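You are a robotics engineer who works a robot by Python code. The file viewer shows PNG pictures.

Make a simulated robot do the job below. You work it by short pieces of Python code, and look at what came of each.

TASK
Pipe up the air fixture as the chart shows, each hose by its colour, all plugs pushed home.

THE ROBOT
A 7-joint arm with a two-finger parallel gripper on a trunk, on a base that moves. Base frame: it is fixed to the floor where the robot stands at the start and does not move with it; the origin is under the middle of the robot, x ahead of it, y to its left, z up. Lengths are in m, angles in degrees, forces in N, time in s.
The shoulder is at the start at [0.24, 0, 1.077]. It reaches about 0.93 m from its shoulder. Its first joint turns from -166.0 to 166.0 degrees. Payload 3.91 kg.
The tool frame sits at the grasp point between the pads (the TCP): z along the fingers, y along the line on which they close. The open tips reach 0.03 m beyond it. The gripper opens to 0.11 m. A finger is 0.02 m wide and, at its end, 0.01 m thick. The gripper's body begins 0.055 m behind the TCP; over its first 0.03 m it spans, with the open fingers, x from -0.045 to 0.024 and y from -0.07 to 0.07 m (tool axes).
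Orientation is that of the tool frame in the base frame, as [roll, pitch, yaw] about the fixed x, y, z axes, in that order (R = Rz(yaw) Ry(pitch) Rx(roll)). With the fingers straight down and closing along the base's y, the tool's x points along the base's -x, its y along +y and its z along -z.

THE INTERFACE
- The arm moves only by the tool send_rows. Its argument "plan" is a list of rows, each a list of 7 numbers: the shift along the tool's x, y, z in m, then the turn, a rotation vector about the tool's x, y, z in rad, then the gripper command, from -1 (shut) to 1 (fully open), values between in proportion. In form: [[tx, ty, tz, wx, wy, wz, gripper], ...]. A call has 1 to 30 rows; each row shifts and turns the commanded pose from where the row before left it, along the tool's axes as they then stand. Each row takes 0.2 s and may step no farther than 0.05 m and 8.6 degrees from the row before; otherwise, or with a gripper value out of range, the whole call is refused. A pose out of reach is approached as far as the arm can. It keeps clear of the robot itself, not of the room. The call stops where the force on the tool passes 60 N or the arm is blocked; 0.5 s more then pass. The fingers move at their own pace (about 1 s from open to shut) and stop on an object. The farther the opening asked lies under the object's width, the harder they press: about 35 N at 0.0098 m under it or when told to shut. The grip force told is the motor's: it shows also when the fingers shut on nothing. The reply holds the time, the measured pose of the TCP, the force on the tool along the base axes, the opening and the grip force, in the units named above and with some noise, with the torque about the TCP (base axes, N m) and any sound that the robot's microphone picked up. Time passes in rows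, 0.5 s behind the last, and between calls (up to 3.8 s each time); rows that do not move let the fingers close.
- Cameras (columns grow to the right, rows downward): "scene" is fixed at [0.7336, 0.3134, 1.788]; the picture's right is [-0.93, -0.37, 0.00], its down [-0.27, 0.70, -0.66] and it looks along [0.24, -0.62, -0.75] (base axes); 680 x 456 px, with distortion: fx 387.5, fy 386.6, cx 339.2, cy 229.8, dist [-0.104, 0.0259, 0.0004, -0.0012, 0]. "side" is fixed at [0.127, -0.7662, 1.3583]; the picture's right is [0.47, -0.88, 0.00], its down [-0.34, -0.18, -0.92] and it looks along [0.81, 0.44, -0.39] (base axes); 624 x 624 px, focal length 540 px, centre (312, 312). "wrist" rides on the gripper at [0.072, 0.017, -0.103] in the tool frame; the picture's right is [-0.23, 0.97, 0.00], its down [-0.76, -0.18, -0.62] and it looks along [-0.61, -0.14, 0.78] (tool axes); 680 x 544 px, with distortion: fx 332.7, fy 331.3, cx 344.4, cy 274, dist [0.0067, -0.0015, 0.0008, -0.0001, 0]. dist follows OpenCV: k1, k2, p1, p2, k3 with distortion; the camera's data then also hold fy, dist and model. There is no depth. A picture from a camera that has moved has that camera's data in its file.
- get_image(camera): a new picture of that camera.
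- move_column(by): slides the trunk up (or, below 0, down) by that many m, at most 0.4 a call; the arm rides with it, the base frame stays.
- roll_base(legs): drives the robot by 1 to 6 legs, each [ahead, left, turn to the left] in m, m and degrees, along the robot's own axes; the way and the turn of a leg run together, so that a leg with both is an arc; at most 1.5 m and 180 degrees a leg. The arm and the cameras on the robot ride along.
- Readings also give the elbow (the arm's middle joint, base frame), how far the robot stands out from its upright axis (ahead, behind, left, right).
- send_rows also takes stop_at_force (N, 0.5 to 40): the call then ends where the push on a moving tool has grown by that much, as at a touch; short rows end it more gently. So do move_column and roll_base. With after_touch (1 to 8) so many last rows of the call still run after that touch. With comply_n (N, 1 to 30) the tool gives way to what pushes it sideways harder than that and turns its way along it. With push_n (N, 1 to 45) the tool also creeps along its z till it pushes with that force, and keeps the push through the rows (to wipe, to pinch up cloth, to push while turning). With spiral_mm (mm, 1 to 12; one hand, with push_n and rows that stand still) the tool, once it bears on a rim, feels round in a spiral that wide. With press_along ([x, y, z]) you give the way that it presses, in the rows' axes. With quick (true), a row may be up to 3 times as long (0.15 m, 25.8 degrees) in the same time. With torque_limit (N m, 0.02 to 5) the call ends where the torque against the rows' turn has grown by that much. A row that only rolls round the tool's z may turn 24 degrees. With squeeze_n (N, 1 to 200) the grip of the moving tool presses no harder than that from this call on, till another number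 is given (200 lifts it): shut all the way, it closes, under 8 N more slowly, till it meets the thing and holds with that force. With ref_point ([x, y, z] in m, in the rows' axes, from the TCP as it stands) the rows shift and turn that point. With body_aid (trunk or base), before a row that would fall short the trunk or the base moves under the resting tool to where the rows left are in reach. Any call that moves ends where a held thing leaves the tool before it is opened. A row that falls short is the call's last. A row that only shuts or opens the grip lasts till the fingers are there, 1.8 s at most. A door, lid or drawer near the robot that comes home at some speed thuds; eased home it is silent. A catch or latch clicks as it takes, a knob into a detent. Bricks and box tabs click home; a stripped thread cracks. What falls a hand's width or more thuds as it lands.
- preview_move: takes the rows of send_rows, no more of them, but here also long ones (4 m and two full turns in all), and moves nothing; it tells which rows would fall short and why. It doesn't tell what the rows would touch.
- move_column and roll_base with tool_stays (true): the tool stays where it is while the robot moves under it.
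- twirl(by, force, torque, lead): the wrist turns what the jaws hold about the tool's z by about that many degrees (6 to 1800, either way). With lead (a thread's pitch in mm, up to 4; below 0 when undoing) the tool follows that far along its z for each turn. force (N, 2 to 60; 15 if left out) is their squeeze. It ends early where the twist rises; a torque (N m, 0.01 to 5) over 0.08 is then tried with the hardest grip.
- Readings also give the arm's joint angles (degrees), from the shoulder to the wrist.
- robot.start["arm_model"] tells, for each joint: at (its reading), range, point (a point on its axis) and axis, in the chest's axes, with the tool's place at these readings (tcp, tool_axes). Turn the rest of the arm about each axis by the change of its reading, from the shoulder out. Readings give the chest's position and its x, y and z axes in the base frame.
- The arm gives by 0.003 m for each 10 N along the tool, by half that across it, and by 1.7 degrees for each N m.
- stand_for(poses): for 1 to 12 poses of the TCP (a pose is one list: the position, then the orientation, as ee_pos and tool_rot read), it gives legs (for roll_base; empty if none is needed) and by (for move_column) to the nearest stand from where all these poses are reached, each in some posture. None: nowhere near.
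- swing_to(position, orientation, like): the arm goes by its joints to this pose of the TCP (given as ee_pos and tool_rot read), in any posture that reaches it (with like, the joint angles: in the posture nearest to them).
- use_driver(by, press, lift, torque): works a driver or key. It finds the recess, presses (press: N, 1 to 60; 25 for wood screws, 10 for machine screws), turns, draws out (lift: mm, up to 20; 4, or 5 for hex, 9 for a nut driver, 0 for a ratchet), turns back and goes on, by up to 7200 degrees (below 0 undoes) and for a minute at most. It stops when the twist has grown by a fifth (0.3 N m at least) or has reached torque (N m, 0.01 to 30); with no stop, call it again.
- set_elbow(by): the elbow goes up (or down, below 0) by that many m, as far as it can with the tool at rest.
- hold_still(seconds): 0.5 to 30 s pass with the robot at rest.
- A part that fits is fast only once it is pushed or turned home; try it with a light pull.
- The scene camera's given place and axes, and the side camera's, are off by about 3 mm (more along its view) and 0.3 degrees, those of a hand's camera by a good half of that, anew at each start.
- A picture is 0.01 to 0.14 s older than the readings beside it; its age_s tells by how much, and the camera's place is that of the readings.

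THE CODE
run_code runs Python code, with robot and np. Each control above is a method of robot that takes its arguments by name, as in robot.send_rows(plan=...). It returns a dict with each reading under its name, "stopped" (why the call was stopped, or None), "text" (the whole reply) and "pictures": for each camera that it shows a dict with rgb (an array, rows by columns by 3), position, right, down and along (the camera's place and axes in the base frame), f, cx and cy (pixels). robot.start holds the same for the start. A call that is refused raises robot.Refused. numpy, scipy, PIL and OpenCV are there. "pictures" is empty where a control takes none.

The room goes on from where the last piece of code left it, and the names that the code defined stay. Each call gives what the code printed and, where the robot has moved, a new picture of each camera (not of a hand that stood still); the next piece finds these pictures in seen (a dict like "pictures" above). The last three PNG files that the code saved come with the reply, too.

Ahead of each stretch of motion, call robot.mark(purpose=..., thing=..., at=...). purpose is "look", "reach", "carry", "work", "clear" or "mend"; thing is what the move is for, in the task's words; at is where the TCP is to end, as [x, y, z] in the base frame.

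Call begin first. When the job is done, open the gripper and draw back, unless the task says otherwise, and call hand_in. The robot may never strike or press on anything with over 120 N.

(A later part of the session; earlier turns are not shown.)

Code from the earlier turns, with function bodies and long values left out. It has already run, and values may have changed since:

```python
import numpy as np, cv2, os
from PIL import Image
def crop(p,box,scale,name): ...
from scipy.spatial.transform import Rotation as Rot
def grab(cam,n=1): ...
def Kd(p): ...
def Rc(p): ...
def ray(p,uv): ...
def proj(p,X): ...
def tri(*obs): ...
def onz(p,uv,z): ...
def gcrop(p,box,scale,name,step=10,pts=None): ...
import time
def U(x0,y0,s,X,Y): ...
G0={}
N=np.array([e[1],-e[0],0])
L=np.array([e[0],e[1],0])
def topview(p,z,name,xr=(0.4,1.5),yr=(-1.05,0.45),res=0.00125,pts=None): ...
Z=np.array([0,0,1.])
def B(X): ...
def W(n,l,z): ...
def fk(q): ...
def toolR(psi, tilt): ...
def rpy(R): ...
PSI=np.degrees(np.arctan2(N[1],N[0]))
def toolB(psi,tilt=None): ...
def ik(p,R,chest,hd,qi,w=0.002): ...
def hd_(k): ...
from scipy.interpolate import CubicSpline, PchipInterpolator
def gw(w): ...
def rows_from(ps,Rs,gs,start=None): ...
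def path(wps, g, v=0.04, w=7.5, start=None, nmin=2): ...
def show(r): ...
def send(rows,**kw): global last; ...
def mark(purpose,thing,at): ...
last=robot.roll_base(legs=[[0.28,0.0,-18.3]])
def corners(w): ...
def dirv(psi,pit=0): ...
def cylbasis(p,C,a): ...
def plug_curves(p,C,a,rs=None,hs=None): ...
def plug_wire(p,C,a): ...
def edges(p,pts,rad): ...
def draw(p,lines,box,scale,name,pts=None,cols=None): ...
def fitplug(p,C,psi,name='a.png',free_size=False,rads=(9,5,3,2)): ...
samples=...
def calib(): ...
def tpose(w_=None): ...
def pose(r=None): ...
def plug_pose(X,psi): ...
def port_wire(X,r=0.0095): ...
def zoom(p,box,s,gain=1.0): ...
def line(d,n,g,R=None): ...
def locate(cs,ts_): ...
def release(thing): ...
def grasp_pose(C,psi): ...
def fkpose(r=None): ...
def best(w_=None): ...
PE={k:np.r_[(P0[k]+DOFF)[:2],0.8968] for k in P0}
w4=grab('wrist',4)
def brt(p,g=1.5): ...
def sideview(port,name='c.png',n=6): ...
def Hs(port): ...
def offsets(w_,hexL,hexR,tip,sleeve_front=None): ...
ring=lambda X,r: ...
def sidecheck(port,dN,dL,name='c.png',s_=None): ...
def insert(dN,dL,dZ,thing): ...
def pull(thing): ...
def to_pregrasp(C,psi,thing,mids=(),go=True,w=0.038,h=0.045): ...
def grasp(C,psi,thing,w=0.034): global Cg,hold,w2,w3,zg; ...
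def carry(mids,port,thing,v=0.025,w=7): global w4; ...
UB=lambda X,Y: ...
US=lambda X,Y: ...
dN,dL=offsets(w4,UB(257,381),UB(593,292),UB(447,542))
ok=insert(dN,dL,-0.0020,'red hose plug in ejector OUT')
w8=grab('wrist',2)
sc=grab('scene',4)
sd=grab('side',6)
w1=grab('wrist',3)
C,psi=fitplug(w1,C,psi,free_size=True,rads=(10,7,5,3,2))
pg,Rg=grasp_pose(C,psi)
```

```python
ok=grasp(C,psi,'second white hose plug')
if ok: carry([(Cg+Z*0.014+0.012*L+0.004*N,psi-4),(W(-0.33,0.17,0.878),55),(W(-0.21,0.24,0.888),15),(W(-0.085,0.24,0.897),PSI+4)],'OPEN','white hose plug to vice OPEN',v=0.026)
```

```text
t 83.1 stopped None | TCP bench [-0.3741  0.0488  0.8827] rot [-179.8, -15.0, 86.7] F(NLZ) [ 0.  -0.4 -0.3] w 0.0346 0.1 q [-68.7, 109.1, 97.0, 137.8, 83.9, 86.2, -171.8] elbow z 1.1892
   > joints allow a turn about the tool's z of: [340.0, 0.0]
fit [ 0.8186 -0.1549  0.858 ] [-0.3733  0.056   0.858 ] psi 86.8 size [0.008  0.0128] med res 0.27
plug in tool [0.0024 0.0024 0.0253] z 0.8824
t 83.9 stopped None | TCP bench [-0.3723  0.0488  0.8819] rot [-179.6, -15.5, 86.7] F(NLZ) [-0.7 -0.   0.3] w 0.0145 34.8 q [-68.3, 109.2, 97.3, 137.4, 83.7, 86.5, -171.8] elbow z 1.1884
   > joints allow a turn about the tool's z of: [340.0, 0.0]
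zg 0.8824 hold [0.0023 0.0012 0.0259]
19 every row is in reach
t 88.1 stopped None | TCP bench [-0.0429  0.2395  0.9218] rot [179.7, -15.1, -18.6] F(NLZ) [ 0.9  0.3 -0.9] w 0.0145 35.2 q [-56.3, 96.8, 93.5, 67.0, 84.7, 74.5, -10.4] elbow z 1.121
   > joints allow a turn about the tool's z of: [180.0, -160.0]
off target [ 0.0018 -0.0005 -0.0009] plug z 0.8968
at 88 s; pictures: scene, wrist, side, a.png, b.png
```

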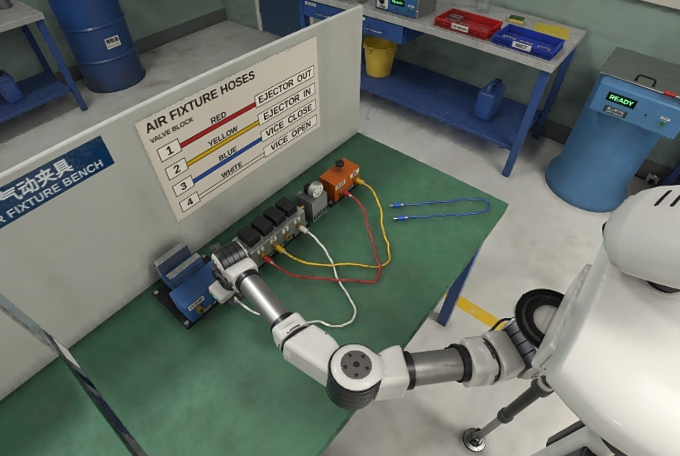

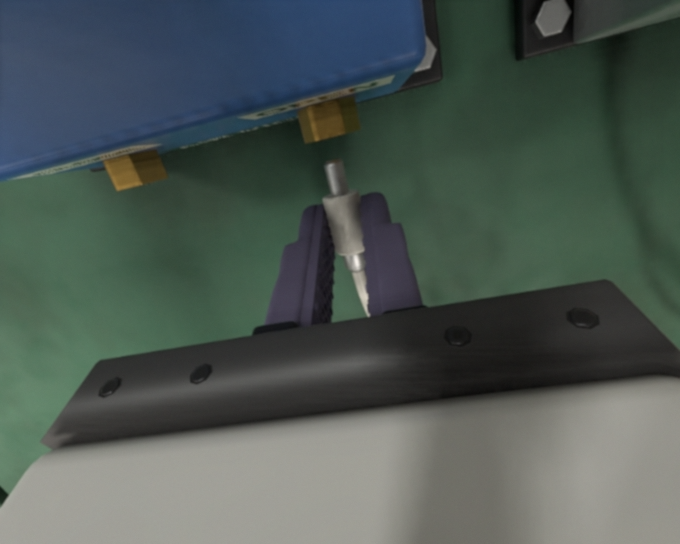

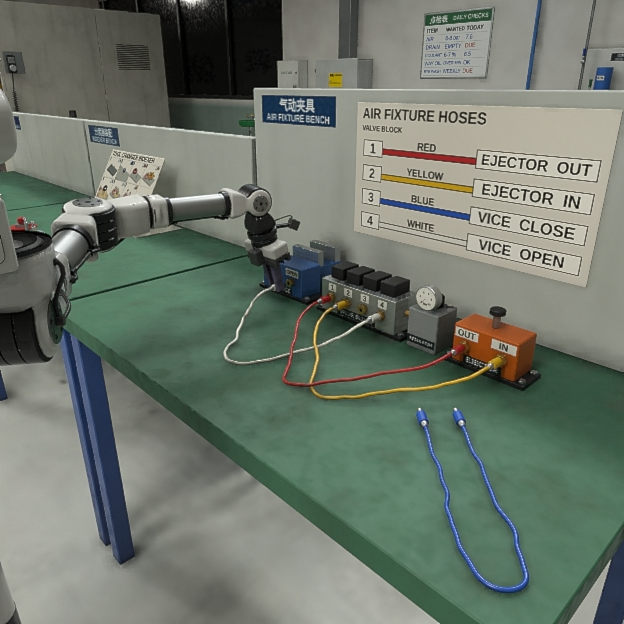

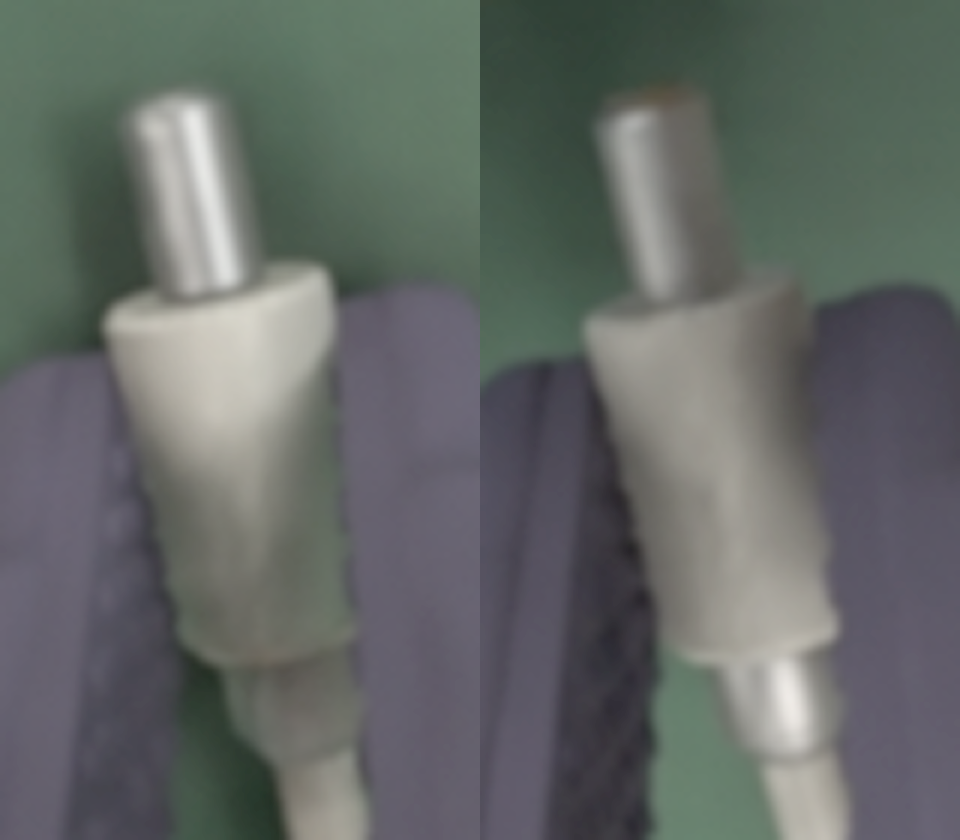

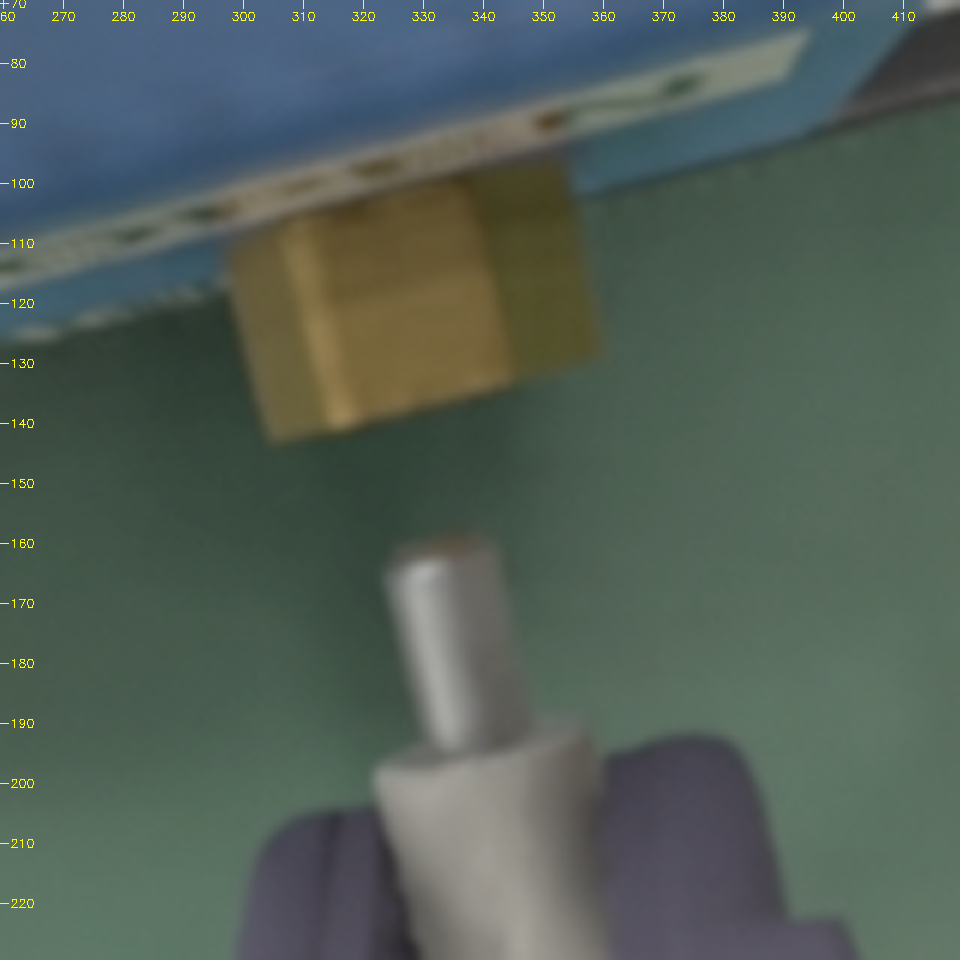

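```python
dN,dL=offsets(w4,UB(270,445),UB(606,357),UB(442,555))
sidecheck('OPEN',dN,dL)
w_open=w4
print('CLOSE',B((onz(w4,(116.5,191),.8975)+onz(w4,(167,178),.8975))/2),B(PE['CLOSE']))
```

```text
port [-1.000e-04  2.341e-01  8.965e-01] tip [-0.0096  0.236   0.8965] dN,dL [ 0.0095 -0.0019] hex width 0.023
px per mm of z 4.929061876897151
CLOSE [-6.05013672e-04  3.18643092e-01  8.97500000e-01] [5.52560880e-04 3.21964328e-01 8.96800000e-01]
at 88 s; pictures: c.png
```

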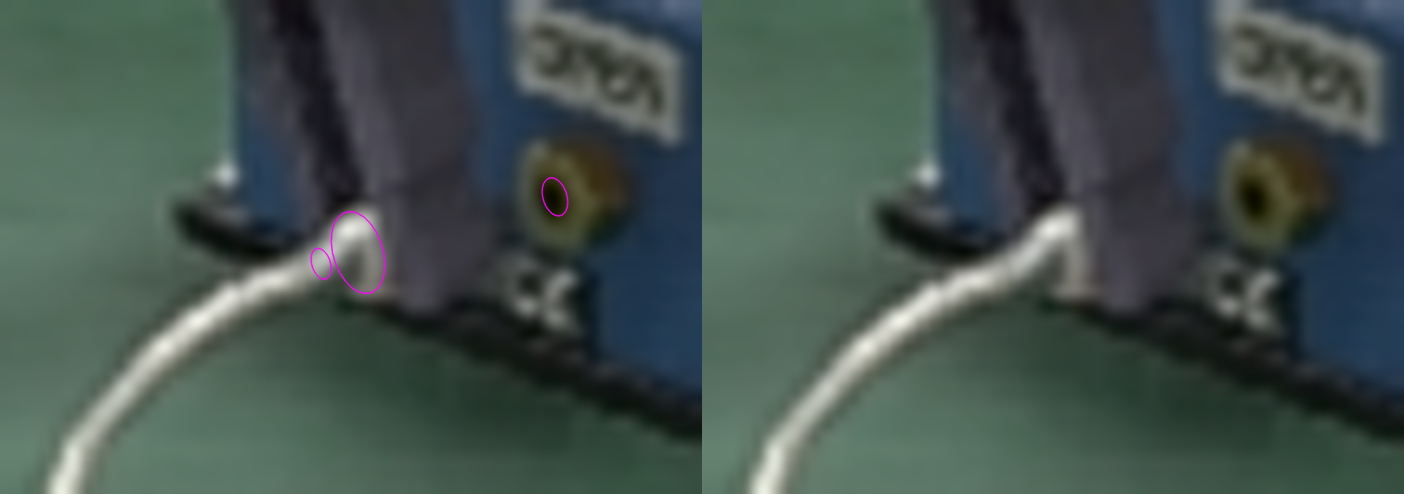

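```python
ok=insert(dN,dL,0.0005,'white hose plug in vice OPEN');print(ok)
w8=grab('wrist',2);sc=grab('scene',4);sd=grab('side',6)
Image.fromarray(zoom(w8,(270,130,410,290),4,1.5)).save('a.png')
topview(sc,0.857,'b.png');gcrop(sd,(290,280,510,440),5,'c.png',20)
```

```text
t 89.6 stopped None | TCP bench [-0.0309  0.2364  0.9234] rot [179.7, -15.0, -18.6] F(NLZ) [-4.6  0.1  2. ] w 0.0145 35.7 q [-53.5, 96.6, 93.5, 62.7, 84.5, 75.0, -8.8] elbow z 1.1168
   > joints allow a turn about the tool's z of: [180.0, -160.0]
in by 0.0036 [ 0.0131 -0.0026  0.0019]
t 90.9 stopped None | TCP bench [-0.0211  0.2358  0.9225] rot [179.8, -14.1, -18.5] F(NLZ) [-24.6  -2.1   2.3] w 0.0145 34.7 q [-50.5, 96.3, 93.7, 57.7, 84.1, 76.3, -6.8] elbow z 1.1146
   > joints allow a turn about the tool's z of: [170.0, -160.0]
   > heard: snap
in by 0.0126 [-0.021   0.2358  0.9228]
t 91.7 stopped None | TCP bench [-0.0223  0.2358  0.9214] rot [-179.9, -15.9, -18.5] F(NLZ) [10.6  1.6  1.9] w 0.0145 34.8 q [-52.6, 96.5, 93.6, 61.4, 85.0, 74.2, -8.6] elbow z 1.1142
   > mean force: [9.82, -1.05, 1.22]
   > joints allow a turn about the tool's z of: [180.0, -160.0]
seated at [-0.0216  0.236   0.9217]
True
at 92 s; pictures: scene, wrist, side, a.png, b.png, c.png
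```

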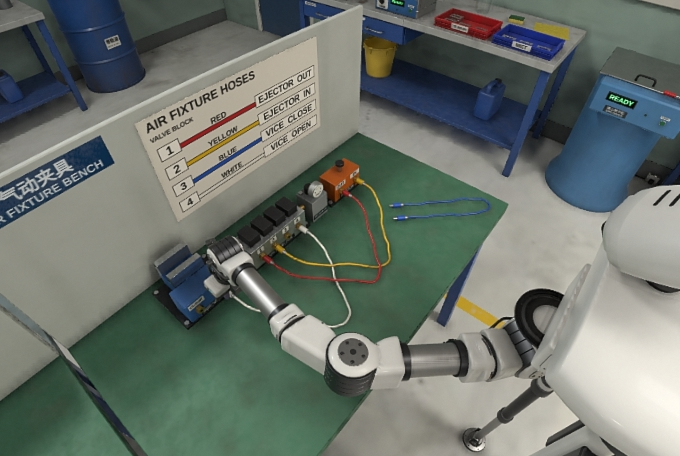

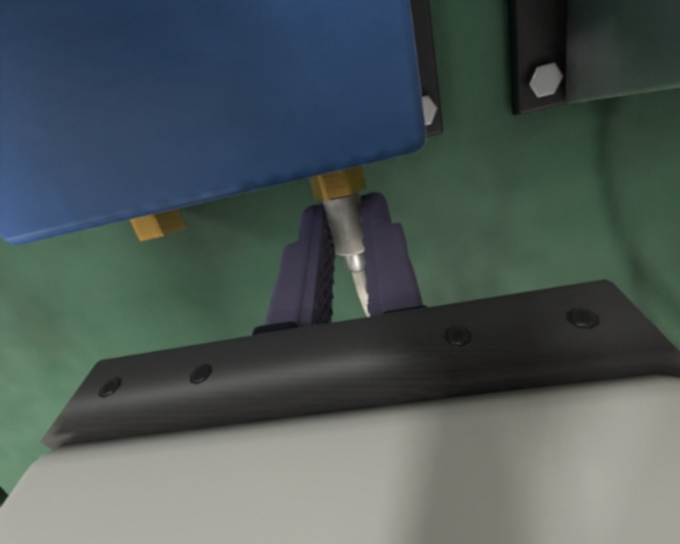

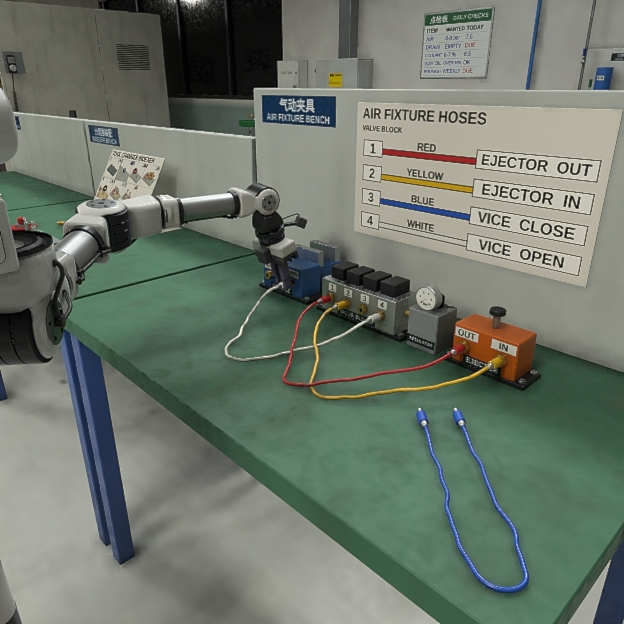

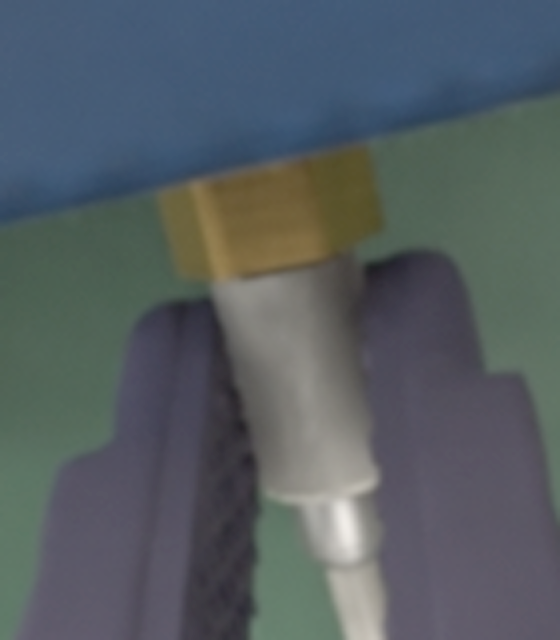

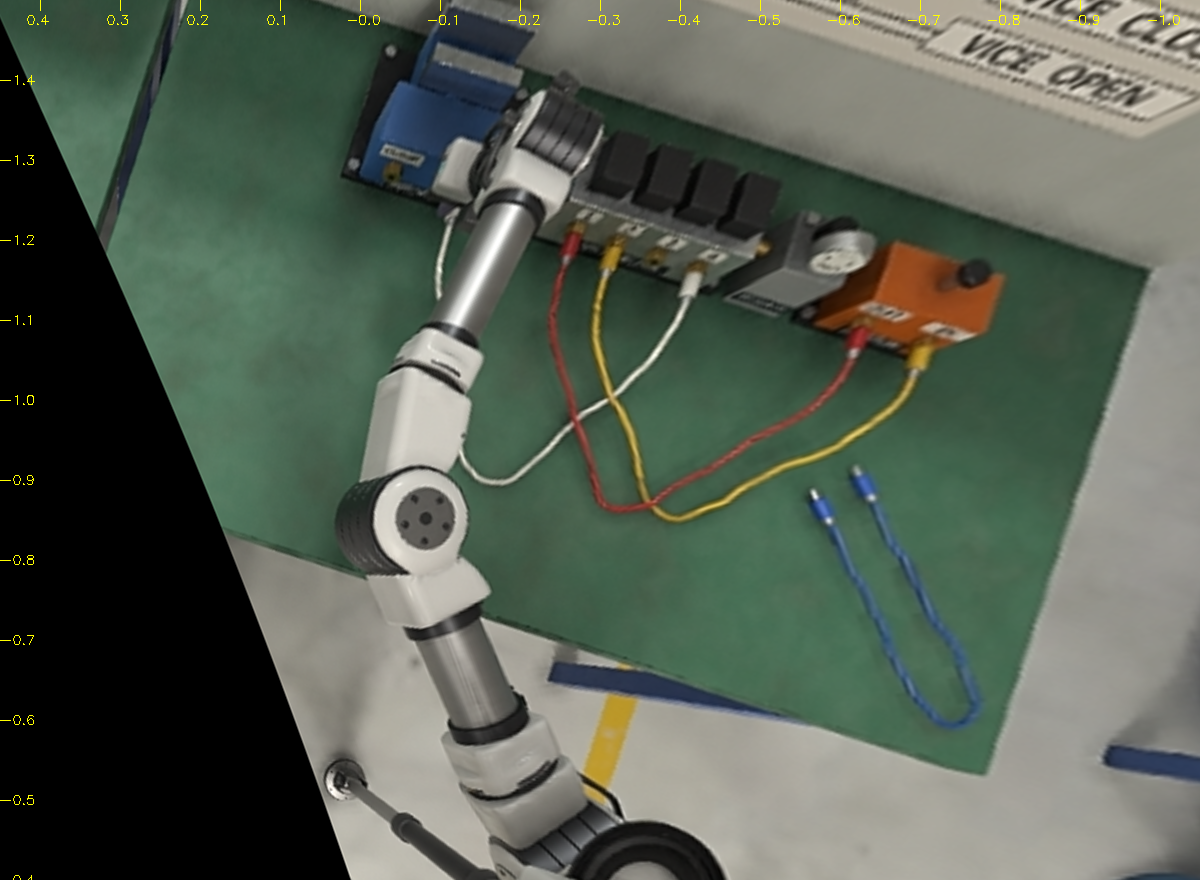

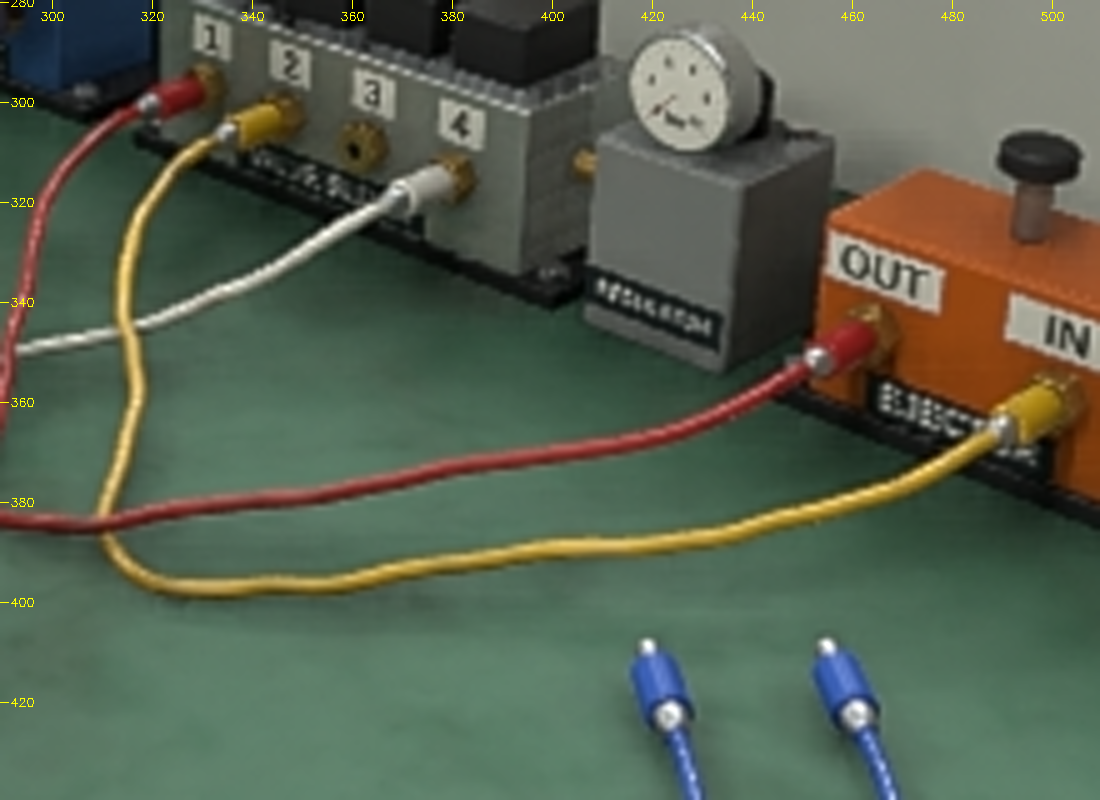

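```python
from scipy.linalg import solve
HP={'R':[(443,301),(400,282),(360,265),(320,246),(300,232),(270,218),(240,207),(225,206),(215,215),(212,235),(218,254),(240,268),(280,288),(310,294),(335,303),(365,321),(400,336),(422,346)],
'Y':[(707,445),(680,426),(640,396),(615,372),(590,357),(565,340),(540,315),(520,307),(502,313),(493,330),(497,350),(512,370),(540,385),(565,400),(590,422),(620,443),(650,465),(678,485)],
'W':[(588,522),(620,542),(650,562),(675,575),(700,595),(740,610),(768,630),(779,652),(772,672),(750,681),(728,675),(708,657),(680,642),(650,622),(625,602),(590,582),(562,563)],
'B':[(872,499),(885,535),(903,560),(918,595),(938,628),(958,648),(968,675),(977,703),(970,720),(952,725),(932,717),(912,693),(895,668),(882,630),(865,595),(848,562),(829,522)]}
def hose_pts(k,rev=False,n=30):
    P=B(np.array([[1.5-r*.00125,.45-c_*.00125,0] for c_,r in HP[k]]))[:,:2]
    c1,t1=B(np.array(G0[k+'1']))[:,:2];c2,t2=B(np.array(G0[k+'2']))[:,:2];u1=(t1-c1)/np.linalg.norm(t1-c1);u2=(t2-c2)/np.linalg.norm(t2-c2)
    P[0]=c1-.02*u1;P[-1]=c2-.02*u2
    s=np.r_[0,np.cumsum(np.linalg.norm(np.diff(P,axis=0),axis=1))];Q=CubicSpline(s,P)(np.linspace(0,s[-1],n+1))
    Q=np.vstack([c1,Q,c2+.012*u2] if not rev else [c2,Q[::-1],c1+.012*u1]);return Q,s[-1]
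print([hose_pts(k)[1].round(3) for k in HP])
def rv(v): return Rot.from_rotvec(v).as_matrix()
class Rod:
    def __init__(s,k,rev=False,Lc=.08,mu=.5,mp=.4,kt=.7):
        Q,Lh=hose_pts(k,rev);d=np.diff(Q,axis=0);s.l=np.linalg.norm(d,axis=1);a=np.unwrap(np.arctan2(d[:,1],d[:,0]))
        s.n=len(s.l);s.rest=rv(np.c_[np.zeros((s.n-1,2)),np.diff(a)]);s.D=np.tile(np.eye(3),(s.n-1,1,1))
        s.p0=np.r_[Q[0],.008];s.R0=rv([0,0,a[0]]);s.h0=np.degrees(a[0])+180
        s.w=np.r_[0,np.full(s.n,s.l[5])];s.w[-2]+=mp*.35;s.w[-1]=mp*.65;s.r=np.full(s.n+1,.003);s.r[-2:]=.008;s.r[:2]=0
        s.K=np.tile(np.array([kt,1,1])*Lc**3/s.l[5],s.n-1);s.mu=mu;s.kc=s.l[5]/.0002;s.fk();s.Nf=s.w.copy();s.Nf[:2]=0
    def fk(s):
        R=np.empty((s.n,3,3));R[0]=s.R0;M=s.rest@s.D
        for i in range(s.n-1): R[i+1]=R[i]@M[i]
        s.R=R;s.X=s.p0+np.vstack([np.zeros(3),np.cumsum(R[:,:,0]*s.l[:,None],0)])
    def step(s,p0,R0,it=8):
        Xp=s.X.copy();s.p0,s.R0=p0,R0;s.fk();m=(np.arange(s.n+1)[:,None]>np.arange(1,s.n)[None,:])
        for k in range(it):
            th=Rot.from_matrix(s.D).as_rotvec().ravel();A=s.R[1:].transpose(0,2,1)
            rel=s.X[:,None,:]-s.X[None,1:s.n,:];J=np.cross(A[None],rel[:,:,None,:])*m[:,:,None,None];J=J.transpose(0,3,1,2).reshape(s.n+1,3,-1)
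            pen=s.r-s.X[:,2];e=.0003;sq=np.sqrt(pen**2+e*e);Nf=s.kc*.5*(pen+sq)*np.clip(1+pen/.003,0,1);kz=s.kc*.5*(1+pen/sq)
            dx=(s.X-Xp)[:,:2];nd=np.linalg.norm(dx,axis=1) if k else np.full(s.n+1,.003);cf=s.mu*s.Nf/(nd+.0002)+.05*s.w
            g=np.c_[dx*cf[:,None],s.w-Nf];h=np.c_[cf,cf,kz+1.5*s.w]
            if k==0: act=s.Nf>.2*s.w;g[act,2]=s.w[act]-s.Nf[act]+s.kc*(s.X-Xp)[act,2];h[act,2]=s.kc
            Jf=J.reshape(-1,J.shape[2]);Hh=Jf.T@(Jf*h.reshape(-1,1))+np.diag(s.K*1.3);d=-solve(Hh,Jf.T@g.ravel()+s.K*th,assume_a='pos')
            mv=np.abs(Jf@d).max();d*=min(1,.015/mv)
            s.D=s.D@rv(d.reshape(-1,3));s.fk()
            pen=s.r-s.X[:,2];Nn=s.kc*.5*(pen+np.sqrt(pen**2+e*e))*np.clip(1+pen/.003,0,1);s.Nf=.6*s.Nf+.4*np.minimum(Nn,3*s.w+.1)
    def run(s,wps,ds=.006):
        # wps: (N,L,height,heading rel N[,pitch])
        Wp=np.array([[*s.p0,s.h0,0]]+[list(w)+[0]*(5-len(w)) for w in wps],float);Wp[0,3]=(Wp[0,3]+180)%360-180
        d=np.maximum(np.linalg.norm(np.diff(Wp[:,:3],axis=0),axis=1),np.abs(np.diff(Wp[:,3]))*.003);t=np.r_[0,np.cumsum(d)]
        for i in range(5): s.step(s.p0,s.R0)
        tr=[]
        for v in PchipInterpolator(t,Wp)(np.linspace(0,t[-1],int(t[-1]/ds)+1))[1:]:
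            s.step(v[:3],rv([0,0,np.radians(v[3]+180)])@rv([0,np.radians(v[4]),0]));tr.append(s.X.copy())
        s.tr=np.array(tr);u=s.X[-1]-s.X[-2];return np.r_[(s.X[-1]-.012*u/np.linalg.norm(u)).round(3),round(np.degrees(np.arctan2(u[1],u[0])))]
cases={'Y':([(-.176,-.18,.043,-104),(-.125,-.07,.1,-54),(-.062,.04,.068,-3),(-.013,.042,.047,0)],(-.200,-.038,-85)),
'R':([(-.094,.194,.03,-92),(-.08,.135,.05,-47),(-.055,.096,.049,-8),(-.013,.091,.047,0)],(-.350,.141,-131)),
'W':([(-.2,-.118,.018,50),(-.155,-.092,.028,30),(-.085,-.063,.044,6),(-.013,-.058,.047,0)],(-.373,.056,105))}
t=time.time()
for k,(wp,obs) in cases.items(): r=Rod(k);print(k,r.run(wp),obs,round(time.time()-t,1))
```

```text
[np.float64(0.646), np.float64(0.641), np.float64(0.64), np.float64(0.644)]
code47:36: RuntimeWarning: divide by zero encountered in scalar divide
  mv=np.abs(Jf@d).max();d*=min(1,.015/mv)
Y [-2.31e-01 -1.59e-01  6.00e-03 -1.12e+02] (-0.2, -0.038, -85) 0.7
R [-1.65e-01  1.85e-01  6.00e-03 -8.20e+01] (-0.35, 0.141, -131) 1.1
W [-3.6e-01 -1.8e-02  6.0e-03  6.7e+01] (-0.373, 0.056, 105) 1.9
at 92 s; pictures: none, as the robot has not moved
```

```python
import itertools,warnings;warnings.filterwarnings('ignore');np.set_printoptions(suppress=True)
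res=[];t=time.time()
for Lc,mu,mp in itertools.product((.08,.11,.15),(.15,.3,.6),(.03,.12,.3)):
    out=[];err=0
    for k,(wp,obs) in cases.items():
        o=Rod(k,Lc=Lc,mu=mu,mp=mp).run(wp,ds=.01);out.append(o[[0,1,3]]);err+=np.hypot(*(o[:2]-obs[:2]))+abs(o[3]-obs[2])*.001
    res.append((err,Lc,mu,mp,out))
    if time.time()-t>50: break
for r in sorted(res,key=lambda r:r[0])[:8]: print(round(r[0],3),r[1:])
print(len(res),[c_[1] for c_ in cases.values()])
```

```text
0.221 (0.15, 0.6, 0.03, [array([ -0.186,  -0.039, -82.   ]), array([ -0.232,   0.052, -97.   ]), array([ -0.387,   0.045, 109.   ])])
0.225 (0.11, 0.3, 0.03, [array([ -0.181,  -0.04 , -87.   ]), array([  -0.235,    0.075, -101.   ]), array([ -0.4  ,   0.032, 110.   ])])
0.234 (0.08, 0.15, 0.03, [array([ -0.178,  -0.043, -91.   ]), array([  -0.232,    0.094, -103.   ]), array([ -0.406,   0.021, 107.   ])])
0.241 (0.11, 0.3, 0.12, [array([ -0.192,  -0.047, -89.   ]), array([ -0.211,   0.084, -93.   ]), array([ -0.383,   0.021, 105.   ])])
0.241 (0.15, 0.6, 0.12, [array([ -0.194,  -0.042, -84.   ]), array([ -0.21 ,   0.061, -91.   ]), array([ -0.38 ,   0.028, 108.   ])])
0.265 (0.08, 0.15, 0.12, [array([ -0.191,  -0.051, -93.   ]), array([ -0.203,   0.108, -90.   ]), array([-0.381,  0.013, 99.   ])])
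0.28 (0.15, 0.6, 0.3, [array([ -0.202,  -0.051, -86.   ]), array([ -0.194,   0.09 , -82.   ]), array([ -0.371,   0.004, 106.   ])])
0.304 (0.11, 0.6, 0.03, [array([  -0.197,   -0.084, -107.   ]), array([ -0.208,   0.121, -93.   ]), array([-0.396,  0.015, 98.   ])])
27 [(-0.2, -0.038, -85), (-0.35, 0.141, -131), (-0.373, 0.056, 105)]
at 92 s; pictures: none, as the robot has not moved
```

```python
def tv(P): return B(np.array([[1.5-r*.00125,.45-c_*.00125,0] for c_,r in P]))[:,:2]
OTH={'Y':np.vstack([[0,.042],[-.05,.04],tv([(600,345),(612,400),(632,440),(645,495),(675,519),(705,513),(760,478),(815,460)]),[-.09,-.315],[-.05,-.338],[0,-.341]]),
'R':np.vstack([[0,.091],[-.05,.09],tv([(558,360),(575,420),(598,490),(620,511),(655,502),(700,470),(760,440)]),[-.09,-.24],[-.05,-.262],[0,-.265]]),
'W':np.vstack([[0,-.058],[-.05,-.055],tv([(620,392),(575,422),(530,468),(495,483),(465,460)]),[-.15,.21],[-.05,.233],[0,.235]])}
def plot(rods,name,titles):
    ims=[]
    for rs,tt in zip(rods,titles):
        im=np.full((330,680,3),235,np.uint8);f=lambda P:np.round(np.c_[(.55-P[:,1])*520,(.06-P[:,0])*520]).astype(np.int32)
        cv2.polylines(im,[f(np.array([[.01,.55],[.01,-.65],[-.45,-.65],[-.45,.55]]))],False,(90,90,90),1)
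        for k,c_ in(('Y',(220,170,0)),('R',(220,0,0)),('W',(150,150,150))): cv2.polylines(im,[f(OTH[k])],False,c_,2)
        for r in rs:
            cv2.polylines(im,[f(r.tr[:,0])],False,(0,160,0),1);cv2.polylines(im,[f(r.tr[:,-1])],False,(255,0,255),1)
            cv2.polylines(im,[f(r.X)],False,(0,0,230),1,cv2.LINE_AA);cv2.polylines(im,[f(r.X[-2:])],False,(0,0,230),5)
        for X in rs[0].tr[::len(rs[0].tr)//5]: cv2.polylines(im,[f(X)],False,(150,190,255),1)
        cv2.putText(im,tt,(5,320),0,.5,(0,0,0),1);ims.append(im)
    if len(ims)%2: ims.append(np.zeros_like(ims[0]))
    Image.fromarray(np.vstack([np.hstack(ims[i:i+2]) for i in range(0,len(ims),2)])).save(name)
PAR=[dict(Lc=.11,mu=.3,mp=.08),dict(Lc=.085,mu=.2,mp=.15),dict(Lc=.14,mu=.6,mp=.05)]
def trial(T,name='a.png'):
    rods=[]
    for tt,(rev,wp) in T.items():
        rs=[Rod('B',rev,**pr) for pr in PAR];print(tt,[r.run(wp,ds=.008) for r in rs],'zmax',[r.tr[:,-1,2].max().round(3) for r in rs]);rods.append(rs)
    plot(rods,name,list(T))
T={'B1->3 direct':(False,[(-.15,-.36,.05,46),(-.11,-.18,.12,40),(-.07,-.02,.08,5),(-.013,-.008,.047,0)]),
'B1->3 front':(False,[(-.17,-.355,.05,50),(-.31,-.25,.10,80),(-.34,-.02,.10,80),(-.17,.02,.10,20),(-.013,-.008,.047,0)]),
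'B2->CLOSE direct':(True,[(-.195,-.32,.05,48),(-.2,0,.12,60),(-.1,.28,.08,20),(-.013,.319,.047,0)]),
'B2->CLOSE front':(True,[(-.21,-.315,.05,52),(-.35,-.15,.08,90),(-.37,.15,.08,85),(-.2,.33,.07,25),(-.013,.319,.047,0)]),
'B2->CLOSE high':(True,[(-.21,-.33,.08,50),(-.33,-.35,.3,70,30),(-.36,-.1,.35,85,30),(-.33,.2,.2,70,15),(-.15,.33,.07,15),(-.013,.319,.047,0)]),
'B1->CLOSE front':(False,[(-.17,-.355,.05,50),(-.35,-.2,.10,90),(-.37,.15,.08,85),(-.2,.33,.07,25),(-.013,.319,.047,0)])}
trial(T)
```

```text
B1->3 direct [array([-0.153,  0.051,  0.008, 61.   ]), array([-0.201, -0.007,  0.007, 65.   ]), array([-0.167,  0.063,  0.008, 65.   ])] zmax [np.float64(0.008), np.float64(0.007), np.float64(0.008)]
B1->3 front [array([ -0.18 ,  -0.287,   0.007, -79.   ]), array([ -0.183,  -0.309,   0.007, -77.   ]), array([ -0.182,  -0.275,   0.008, -80.   ])] zmax [np.float64(0.008), np.float64(0.007), np.float64(0.008)]
B2->CLOSE direct [array([ -0.11 ,  -0.181,   0.007, -72.   ]), array([ -0.126,  -0.234,   0.007, -81.   ]), array([ -0.105,  -0.16 ,   0.008, -69.   ])] zmax [np.float64(0.008), np.float64(0.007), np.float64(0.008)]
B2->CLOSE front [array([ -0.208,  -0.132,   0.007, -79.   ]), array([ -0.215,  -0.184,   0.007, -84.   ]), array([ -0.203,  -0.114,   0.008, -76.   ])] zmax [np.float64(0.008), np.float64(0.007), np.float64(0.008)]
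B2->CLOSE high [array([ -0.194,  -0.133,   0.007, -77.   ]), array([ -0.175,  -0.185,   0.007, -78.   ]), array([ -0.189,  -0.115,   0.008, -74.   ])] zmax [np.float64(0.008), np.float64(0.017), np.float64(0.008)]
B1->CLOSE front [array([ -0.239,   0.005,   0.007, -95.   ]), array([ -0.257,  -0.043,   0.007, -99.   ]), array([ -0.226,   0.022,   0.008, -92.   ])] zmax [np.float64(0.008), np.float64(0.007), np.float64(0.008)]
at 92 s; pictures: a.png
```

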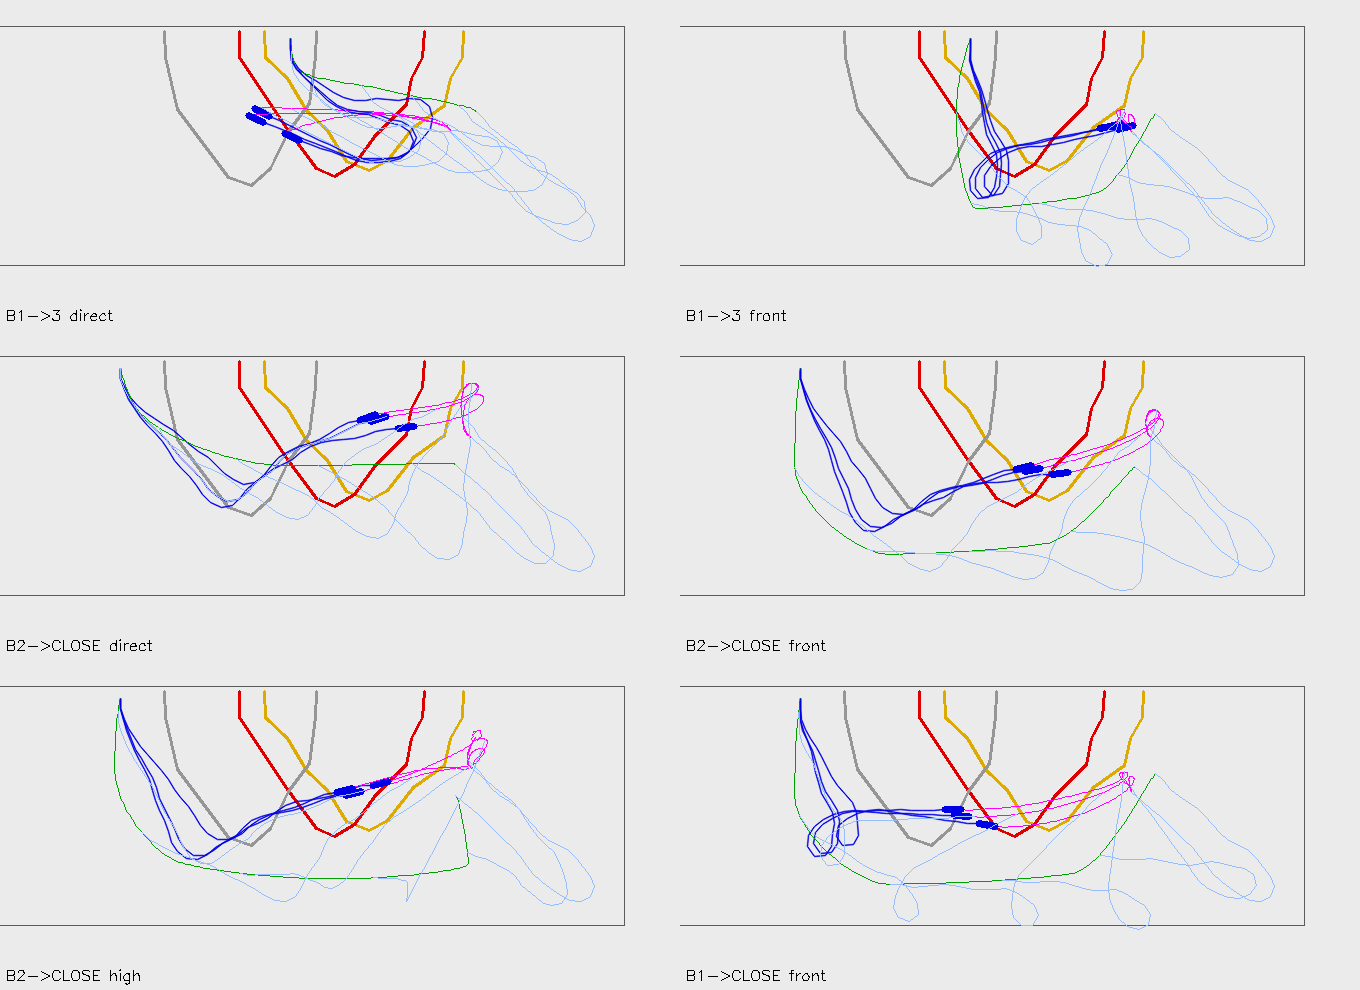

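```python
print(os.cpu_count())
from scipy.spatial import cKDTree
def dens(P,n=120):
    s=np.r_[0,np.cumsum(np.linalg.norm(np.diff(P,axis=0),axis=1))];u=np.linspace(0,s[-1],n);return np.c_[np.interp(u,s,P[:,0]),np.interp(u,s,P[:,1])]
OP=np.vstack([dens(OTH[k]) for k in OTH]);KD=cKDTree(OP)
def metric(r):
    tr=r.tr;d=KD.query(tr[...,:2].reshape(-1,2))[0].reshape(tr.shape[:2]);low=tr[...,2]<.014
    # nodes that have lain on the bench ever since they were clear of the other hoses and now touch one
    st=np.zeros(tr.shape[1],bool);hit=np.zeros_like(st)
    for i in range(len(tr)):
        st=low[i]&(st|(d[i]>.035));hit|=st&(d[i]<.012)
    return dict(hit=int(hit.sum()),plugclear=round(d[:,-2:].min(),3),endclear=round(d[-1,-3:].min(),3),edge=round((tr[...,0]+~low*1.).min(),3))
def trial(T,name='a.png',par=None):
    rods=[]
    for tt,(rev,wp) in T.items():
        rs=[Rod('B',rev,**pr) for pr in (par or PAR)];print(tt)
        for r in rs: print('   ',r.run(wp,ds=.008),{k:float(v) for k,v in metric(r).items()})
        rods.append(rs)
    plot(rods,name,list(T))
E=(-.013,.319,.047,0);E3=(-.013,-.008,.047,0)
T={'B2 .42 high':(True,[(-.22,-.335,.08,48),(-.36,-.40,.33,50,30),(-.42,-.2,.45,45,40),(-.42,.15,.42,30,40),(-.3,.36,.2,10,15),(-.1,.335,.06,0),E]),
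'B2 hd0':(True,[(-.22,-.32,.06,40),(-.36,-.2,.12,20),(-.41,.1,.15,20),(-.33,.4,.12,15),(-.1,.34,.06,0),E]),
'B2 far left':(True,[(-.22,-.32,.06,50),(-.39,-.2,.15,70),(-.43,.1,.25,70),(-.38,.45,.15,50),(-.12,.36,.06,0),E]),
'B1->3 high':(False,[(-.18,-.38,.08,46),(-.33,-.42,.33,50,30),(-.40,-.25,.45,45,40),(-.38,0,.4,30,40),(-.2,.0,.2,10,15),(-.07,-.008,.06,0),E3]),
'B1->3 turn':(False,[(-.17,-.36,.05,60),(-.27,-.3,.08,115),(-.33,-.05,.08,100),(-.25,.03,.1,30),(-.08,-.008,.07,0),E3]),
'B1->3 push':(False,[(-.17,-.36,.04,40),(-.27,-.27,.06,10),(-.30,-.1,.07,0),(-.2,-.02,.09,0),(-.08,-.008,.07,0),E3]),
}
trial(T)
```

```text
2
B2 .42 high
    [  -0.377   -0.052    0.007 -103.   ] {'hit': 0.0, 'plugclear': 0.053, 'endclear': 0.105, 'edge': -0.503}
    [ -0.363  -0.12    0.007 -70.   ] {'hit': 2.0, 'plugclear': 0.048, 'endclear': 0.089, 'edge': -0.443}
    [  -0.377   -0.028    0.008 -102.   ] {'hit': 0.0, 'plugclear': 0.053, 'endclear': 0.09, 'edge': -0.53}
B2 hd0
    [ -0.341  -0.047   0.007 -95.   ] {'hit': 0.0, 'plugclear': 0.039, 'endclear': 0.07, 'edge': -0.545}
    [ -0.315  -0.103   0.007 -90.   ] {'hit': 0.0, 'plugclear': 0.03, 'endclear': 0.038, 'edge': -0.487}
    [ -0.35   -0.028   0.008 -96.   ] {'hit': 0.0, 'plugclear': 0.041, 'endclear': 0.072, 'edge': -0.572}
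B2 far left
    [ -0.31   -0.037   0.007 -88.   ] {'hit': 0.0, 'plugclear': 0.012, 'endclear': 0.045, 'edge': -0.519}
    [ -0.302  -0.081   0.007 -85.   ] {'hit': 0.0, 'plugclear': 0.012, 'endclear': 0.022, 'edge': -0.482}
    [ -0.31   -0.02    0.008 -88.   ] {'hit': 1.0, 'plugclear': 0.008, 'endclear': 0.04, 'edge': -0.535}
B1->3 high
    [ -0.265  -0.259   0.007 -98.   ] {'hit': 12.0, 'plugclear': 0.041, 'endclear': 0.027, 'edge': -0.442}
    [ -0.258  -0.265   0.007 -93.   ] {'hit': 10.0, 'plugclear': 0.016, 'endclear': 0.03, 'edge': -0.422}
    [  -0.273   -0.239    0.008 -102.   ] {'hit': 12.0, 'plugclear': 0.034, 'endclear': 0.019, 'edge': -0.459}
B1->3 turn
    [ -0.118  -0.203   0.008 -63.   ] {'hit': 13.0, 'plugclear': 0.003, 'endclear': 0.022, 'edge': -0.425}
    [ -0.154  -0.276   0.007 -69.   ] {'hit': 18.0, 'plugclear': 0.001, 'endclear': 0.004, 'edge': -0.434}
    [ -0.077  -0.155   0.008 -49.   ] {'hit': 11.0, 'plugclear': 0.002, 'endclear': 0.076, 'edge': -0.435}
B1->3 push
    [ -0.233  -0.299   0.007 -91.   ] {'hit': 12.0, 'plugclear': 0.044, 'endclear': 0.04, 'edge': -0.495}
    [ -0.206  -0.323   0.007 -83.   ] {'hit': 14.0, 'plugclear': 0.039, 'endclear': 0.045, 'edge': -0.485}
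    [ -0.243  -0.283   0.008 -94.   ] {'hit': 9.0, 'plugclear': 0.048, 'endclear': 0.034, 'edge': -0.504}
at 92 s; pictures: a.png
```

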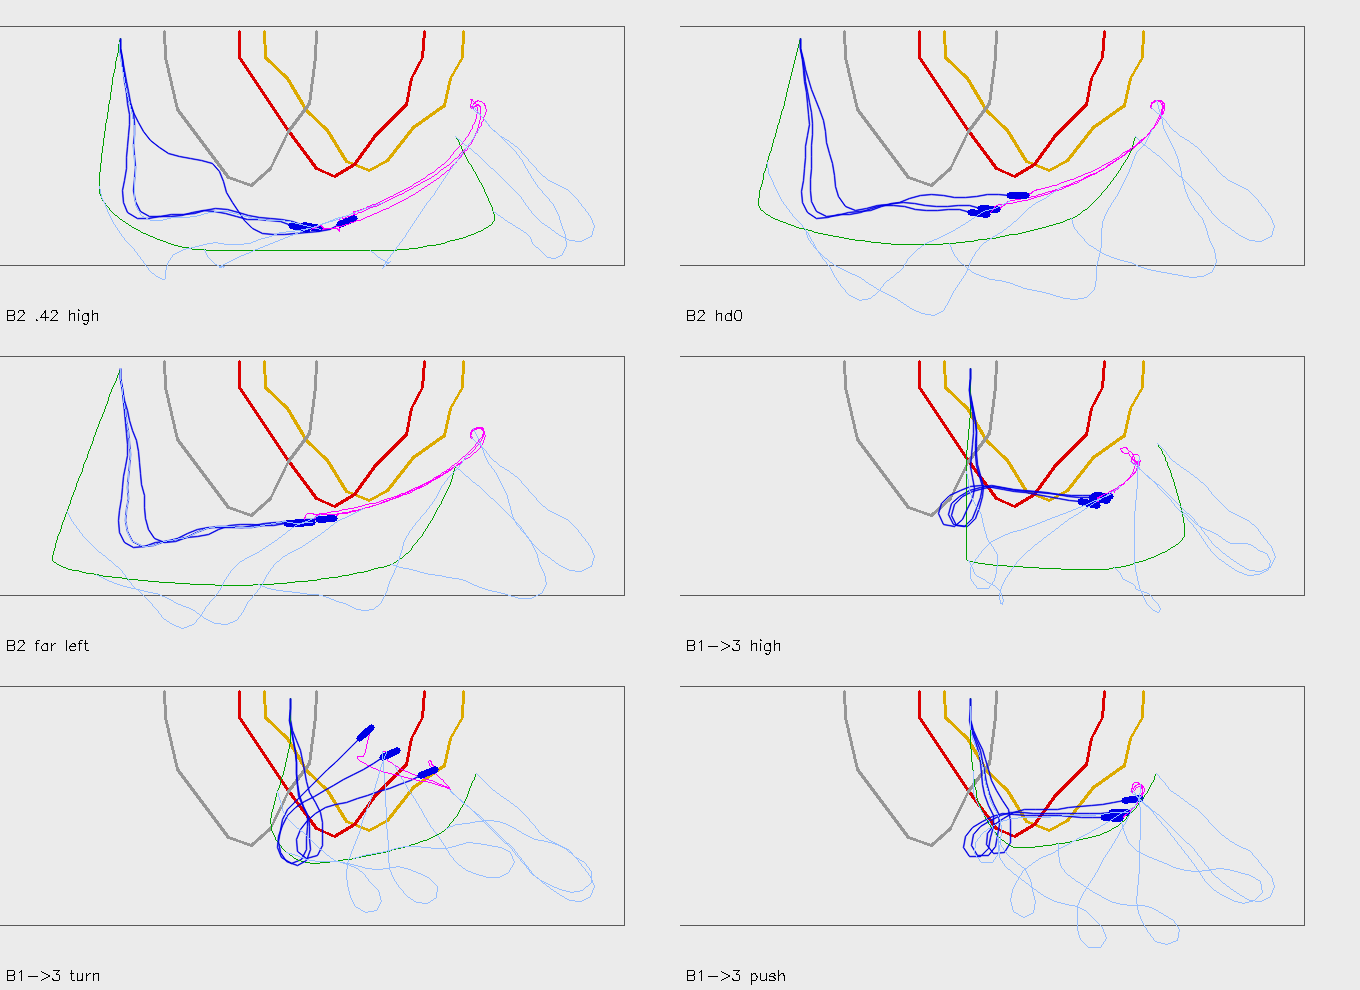

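```python
class RodE(Rod):
    def step(s,p0,R0,it=8):
        if not hasattr(s,'r0'): s.r0=s.r.copy()
        s.r=s.r0-1.5*np.maximum(0,-.455-s.X[:,0]);Rod.step(s,p0,R0,it)
def trial(T,name='a.png',par=None):
    rods=[]
    for tt,(rev,wp) in T.items():
        rs=[RodE('B',rev,**pr) for pr in (par or PAR)];print(tt)
        for r in rs: print('   ',r.run(wp,ds=.008),{k:float(v) for k,v in metric(r).items()},'zmin',r.tr[...,2].min().round(3))
        rods.append(rs)
    plot(rods,name,list(T))
T={'a':(True,[(-.22,-.32,.06,40),(-.36,-.2,.12,20),(-.41,.1,.15,20),(-.33,.4,.12,15),(-.1,.34,.06,0),E]),
'b':(True,[(-.22,-.32,.06,40),(-.36,-.2,.18,15),(-.39,.1,.22,10),(-.31,.36,.16,5),(-.1,.33,.06,0),E]),
'c':(True,[(-.22,-.32,.06,40),(-.35,-.2,.16,10),(-.37,.1,.18,0),(-.30,.33,.14,0),(-.1,.325,.06,0),E]),
'd':(True,[(-.22,-.32,.06,40),(-.37,-.22,.22,20),(-.40,.08,.28,10),(-.32,.34,.2,0),(-.1,.33,.06,0),E]),
'e':(True,[(-.22,-.32,.06,40),(-.35,-.2,.2,5),(-.37,.08,.25,-10),(-.30,.34,.18,-5),(-.1,.33,.06,0),E]),
'f':(True,[(-.22,-.32,.06,40),(-.37,-.2,.16,25),(-.39,.1,.2,5),(-.34,.35,.16,-5),(-.1,.33,.06,0),E]),
}
trial(T)
```

```text
a
    [ -0.363  -0.039   0.007 -99.   ] {'hit': 0.0, 'plugclear': 0.05, 'endclear': 0.087, 'edge': -0.529} zmin -0.071
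    [ -0.317  -0.104   0.007 -90.   ] {'hit': 0.0, 'plugclear': 0.032, 'endclear': 0.039, 'edge': -0.481} zmin -0.025
    [  -0.396   -0.018    0.008 -106.   ] {'hit': 0.0, 'plugclear': 0.051, 'endclear': 0.098, 'edge': -0.558} zmin -0.079
b
    [ -0.352  -0.048   0.007 -97.   ] {'hit': 0.0, 'plugclear': 0.049, 'endclear': 0.081, 'edge': -0.51} zmin -0.052
    [ -0.306  -0.119   0.007 -90.   ] {'hit': 0.0, 'plugclear': 0.027, 'endclear': 0.028, 'edge': -0.474} zmin -0.019
    [  -0.385   -0.023    0.008 -103.   ] {'hit': 0.0, 'plugclear': 0.05, 'endclear': 0.092, 'edge': -0.536} zmin -0.063
c
    [ -0.335  -0.065   0.007 -95.   ] {'hit': 0.0, 'plugclear': 0.037, 'endclear': 0.06, 'edge': -0.512} zmin -0.056
    [ -0.29   -0.138   0.007 -89.   ] {'hit': 3.0, 'plugclear': 0.018, 'endclear': 0.01, 'edge': -0.475} zmin -0.019
    [  -0.37    -0.038    0.008 -101.   ] {'hit': 0.0, 'plugclear': 0.05, 'endclear': 0.09, 'edge': -0.54} zmin -0.064
d
    [  -0.368   -0.042    0.007 -100.   ] {'hit': 0.0, 'plugclear': 0.049, 'endclear': 0.093, 'edge': -0.503} zmin -0.046
    [ -0.322  -0.11    0.007 -92.   ] {'hit': 0.0, 'plugclear': 0.04, 'endclear': 0.043, 'edge': -0.476} zmin -0.01
    [  -0.397   -0.025    0.008 -106.   ] {'hit': 0.0, 'plugclear': 0.05, 'endclear': 0.102, 'edge': -0.529} zmin -0.056
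e
    [ -0.341  -0.057   0.007 -95.   ] {'hit': 0.0, 'plugclear': 0.047, 'endclear': 0.067, 'edge': -0.498} zmin -0.034
    [ -0.301  -0.119   0.007 -89.   ] {'hit': 1.0, 'plugclear': 0.022, 'endclear': 0.024, 'edge': -0.472} zmin -0.015
    [  -0.385   -0.014    0.008 -103.   ] {'hit': 0.0, 'plugclear': 0.05, 'endclear': 0.088, 'edge': -0.521} zmin -0.057
f
    [ -0.363  -0.048   0.007 -99.   ] {'hit': 0.0, 'plugclear': 0.05, 'endclear': 0.092, 'edge': -0.52} zmin -0.063
    [ -0.312  -0.114   0.007 -90.   ] {'hit': 0.0, 'plugclear': 0.029, 'endclear': 0.034, 'edge': -0.482} zmin -0.022
    [  -0.406   -0.02     0.008 -108.   ] {'hit': 0.0, 'plugclear': 0.051, 'endclear': 0.107, 'edge': -0.543} zmin -0.078
at 92 s; pictures: a.png
```

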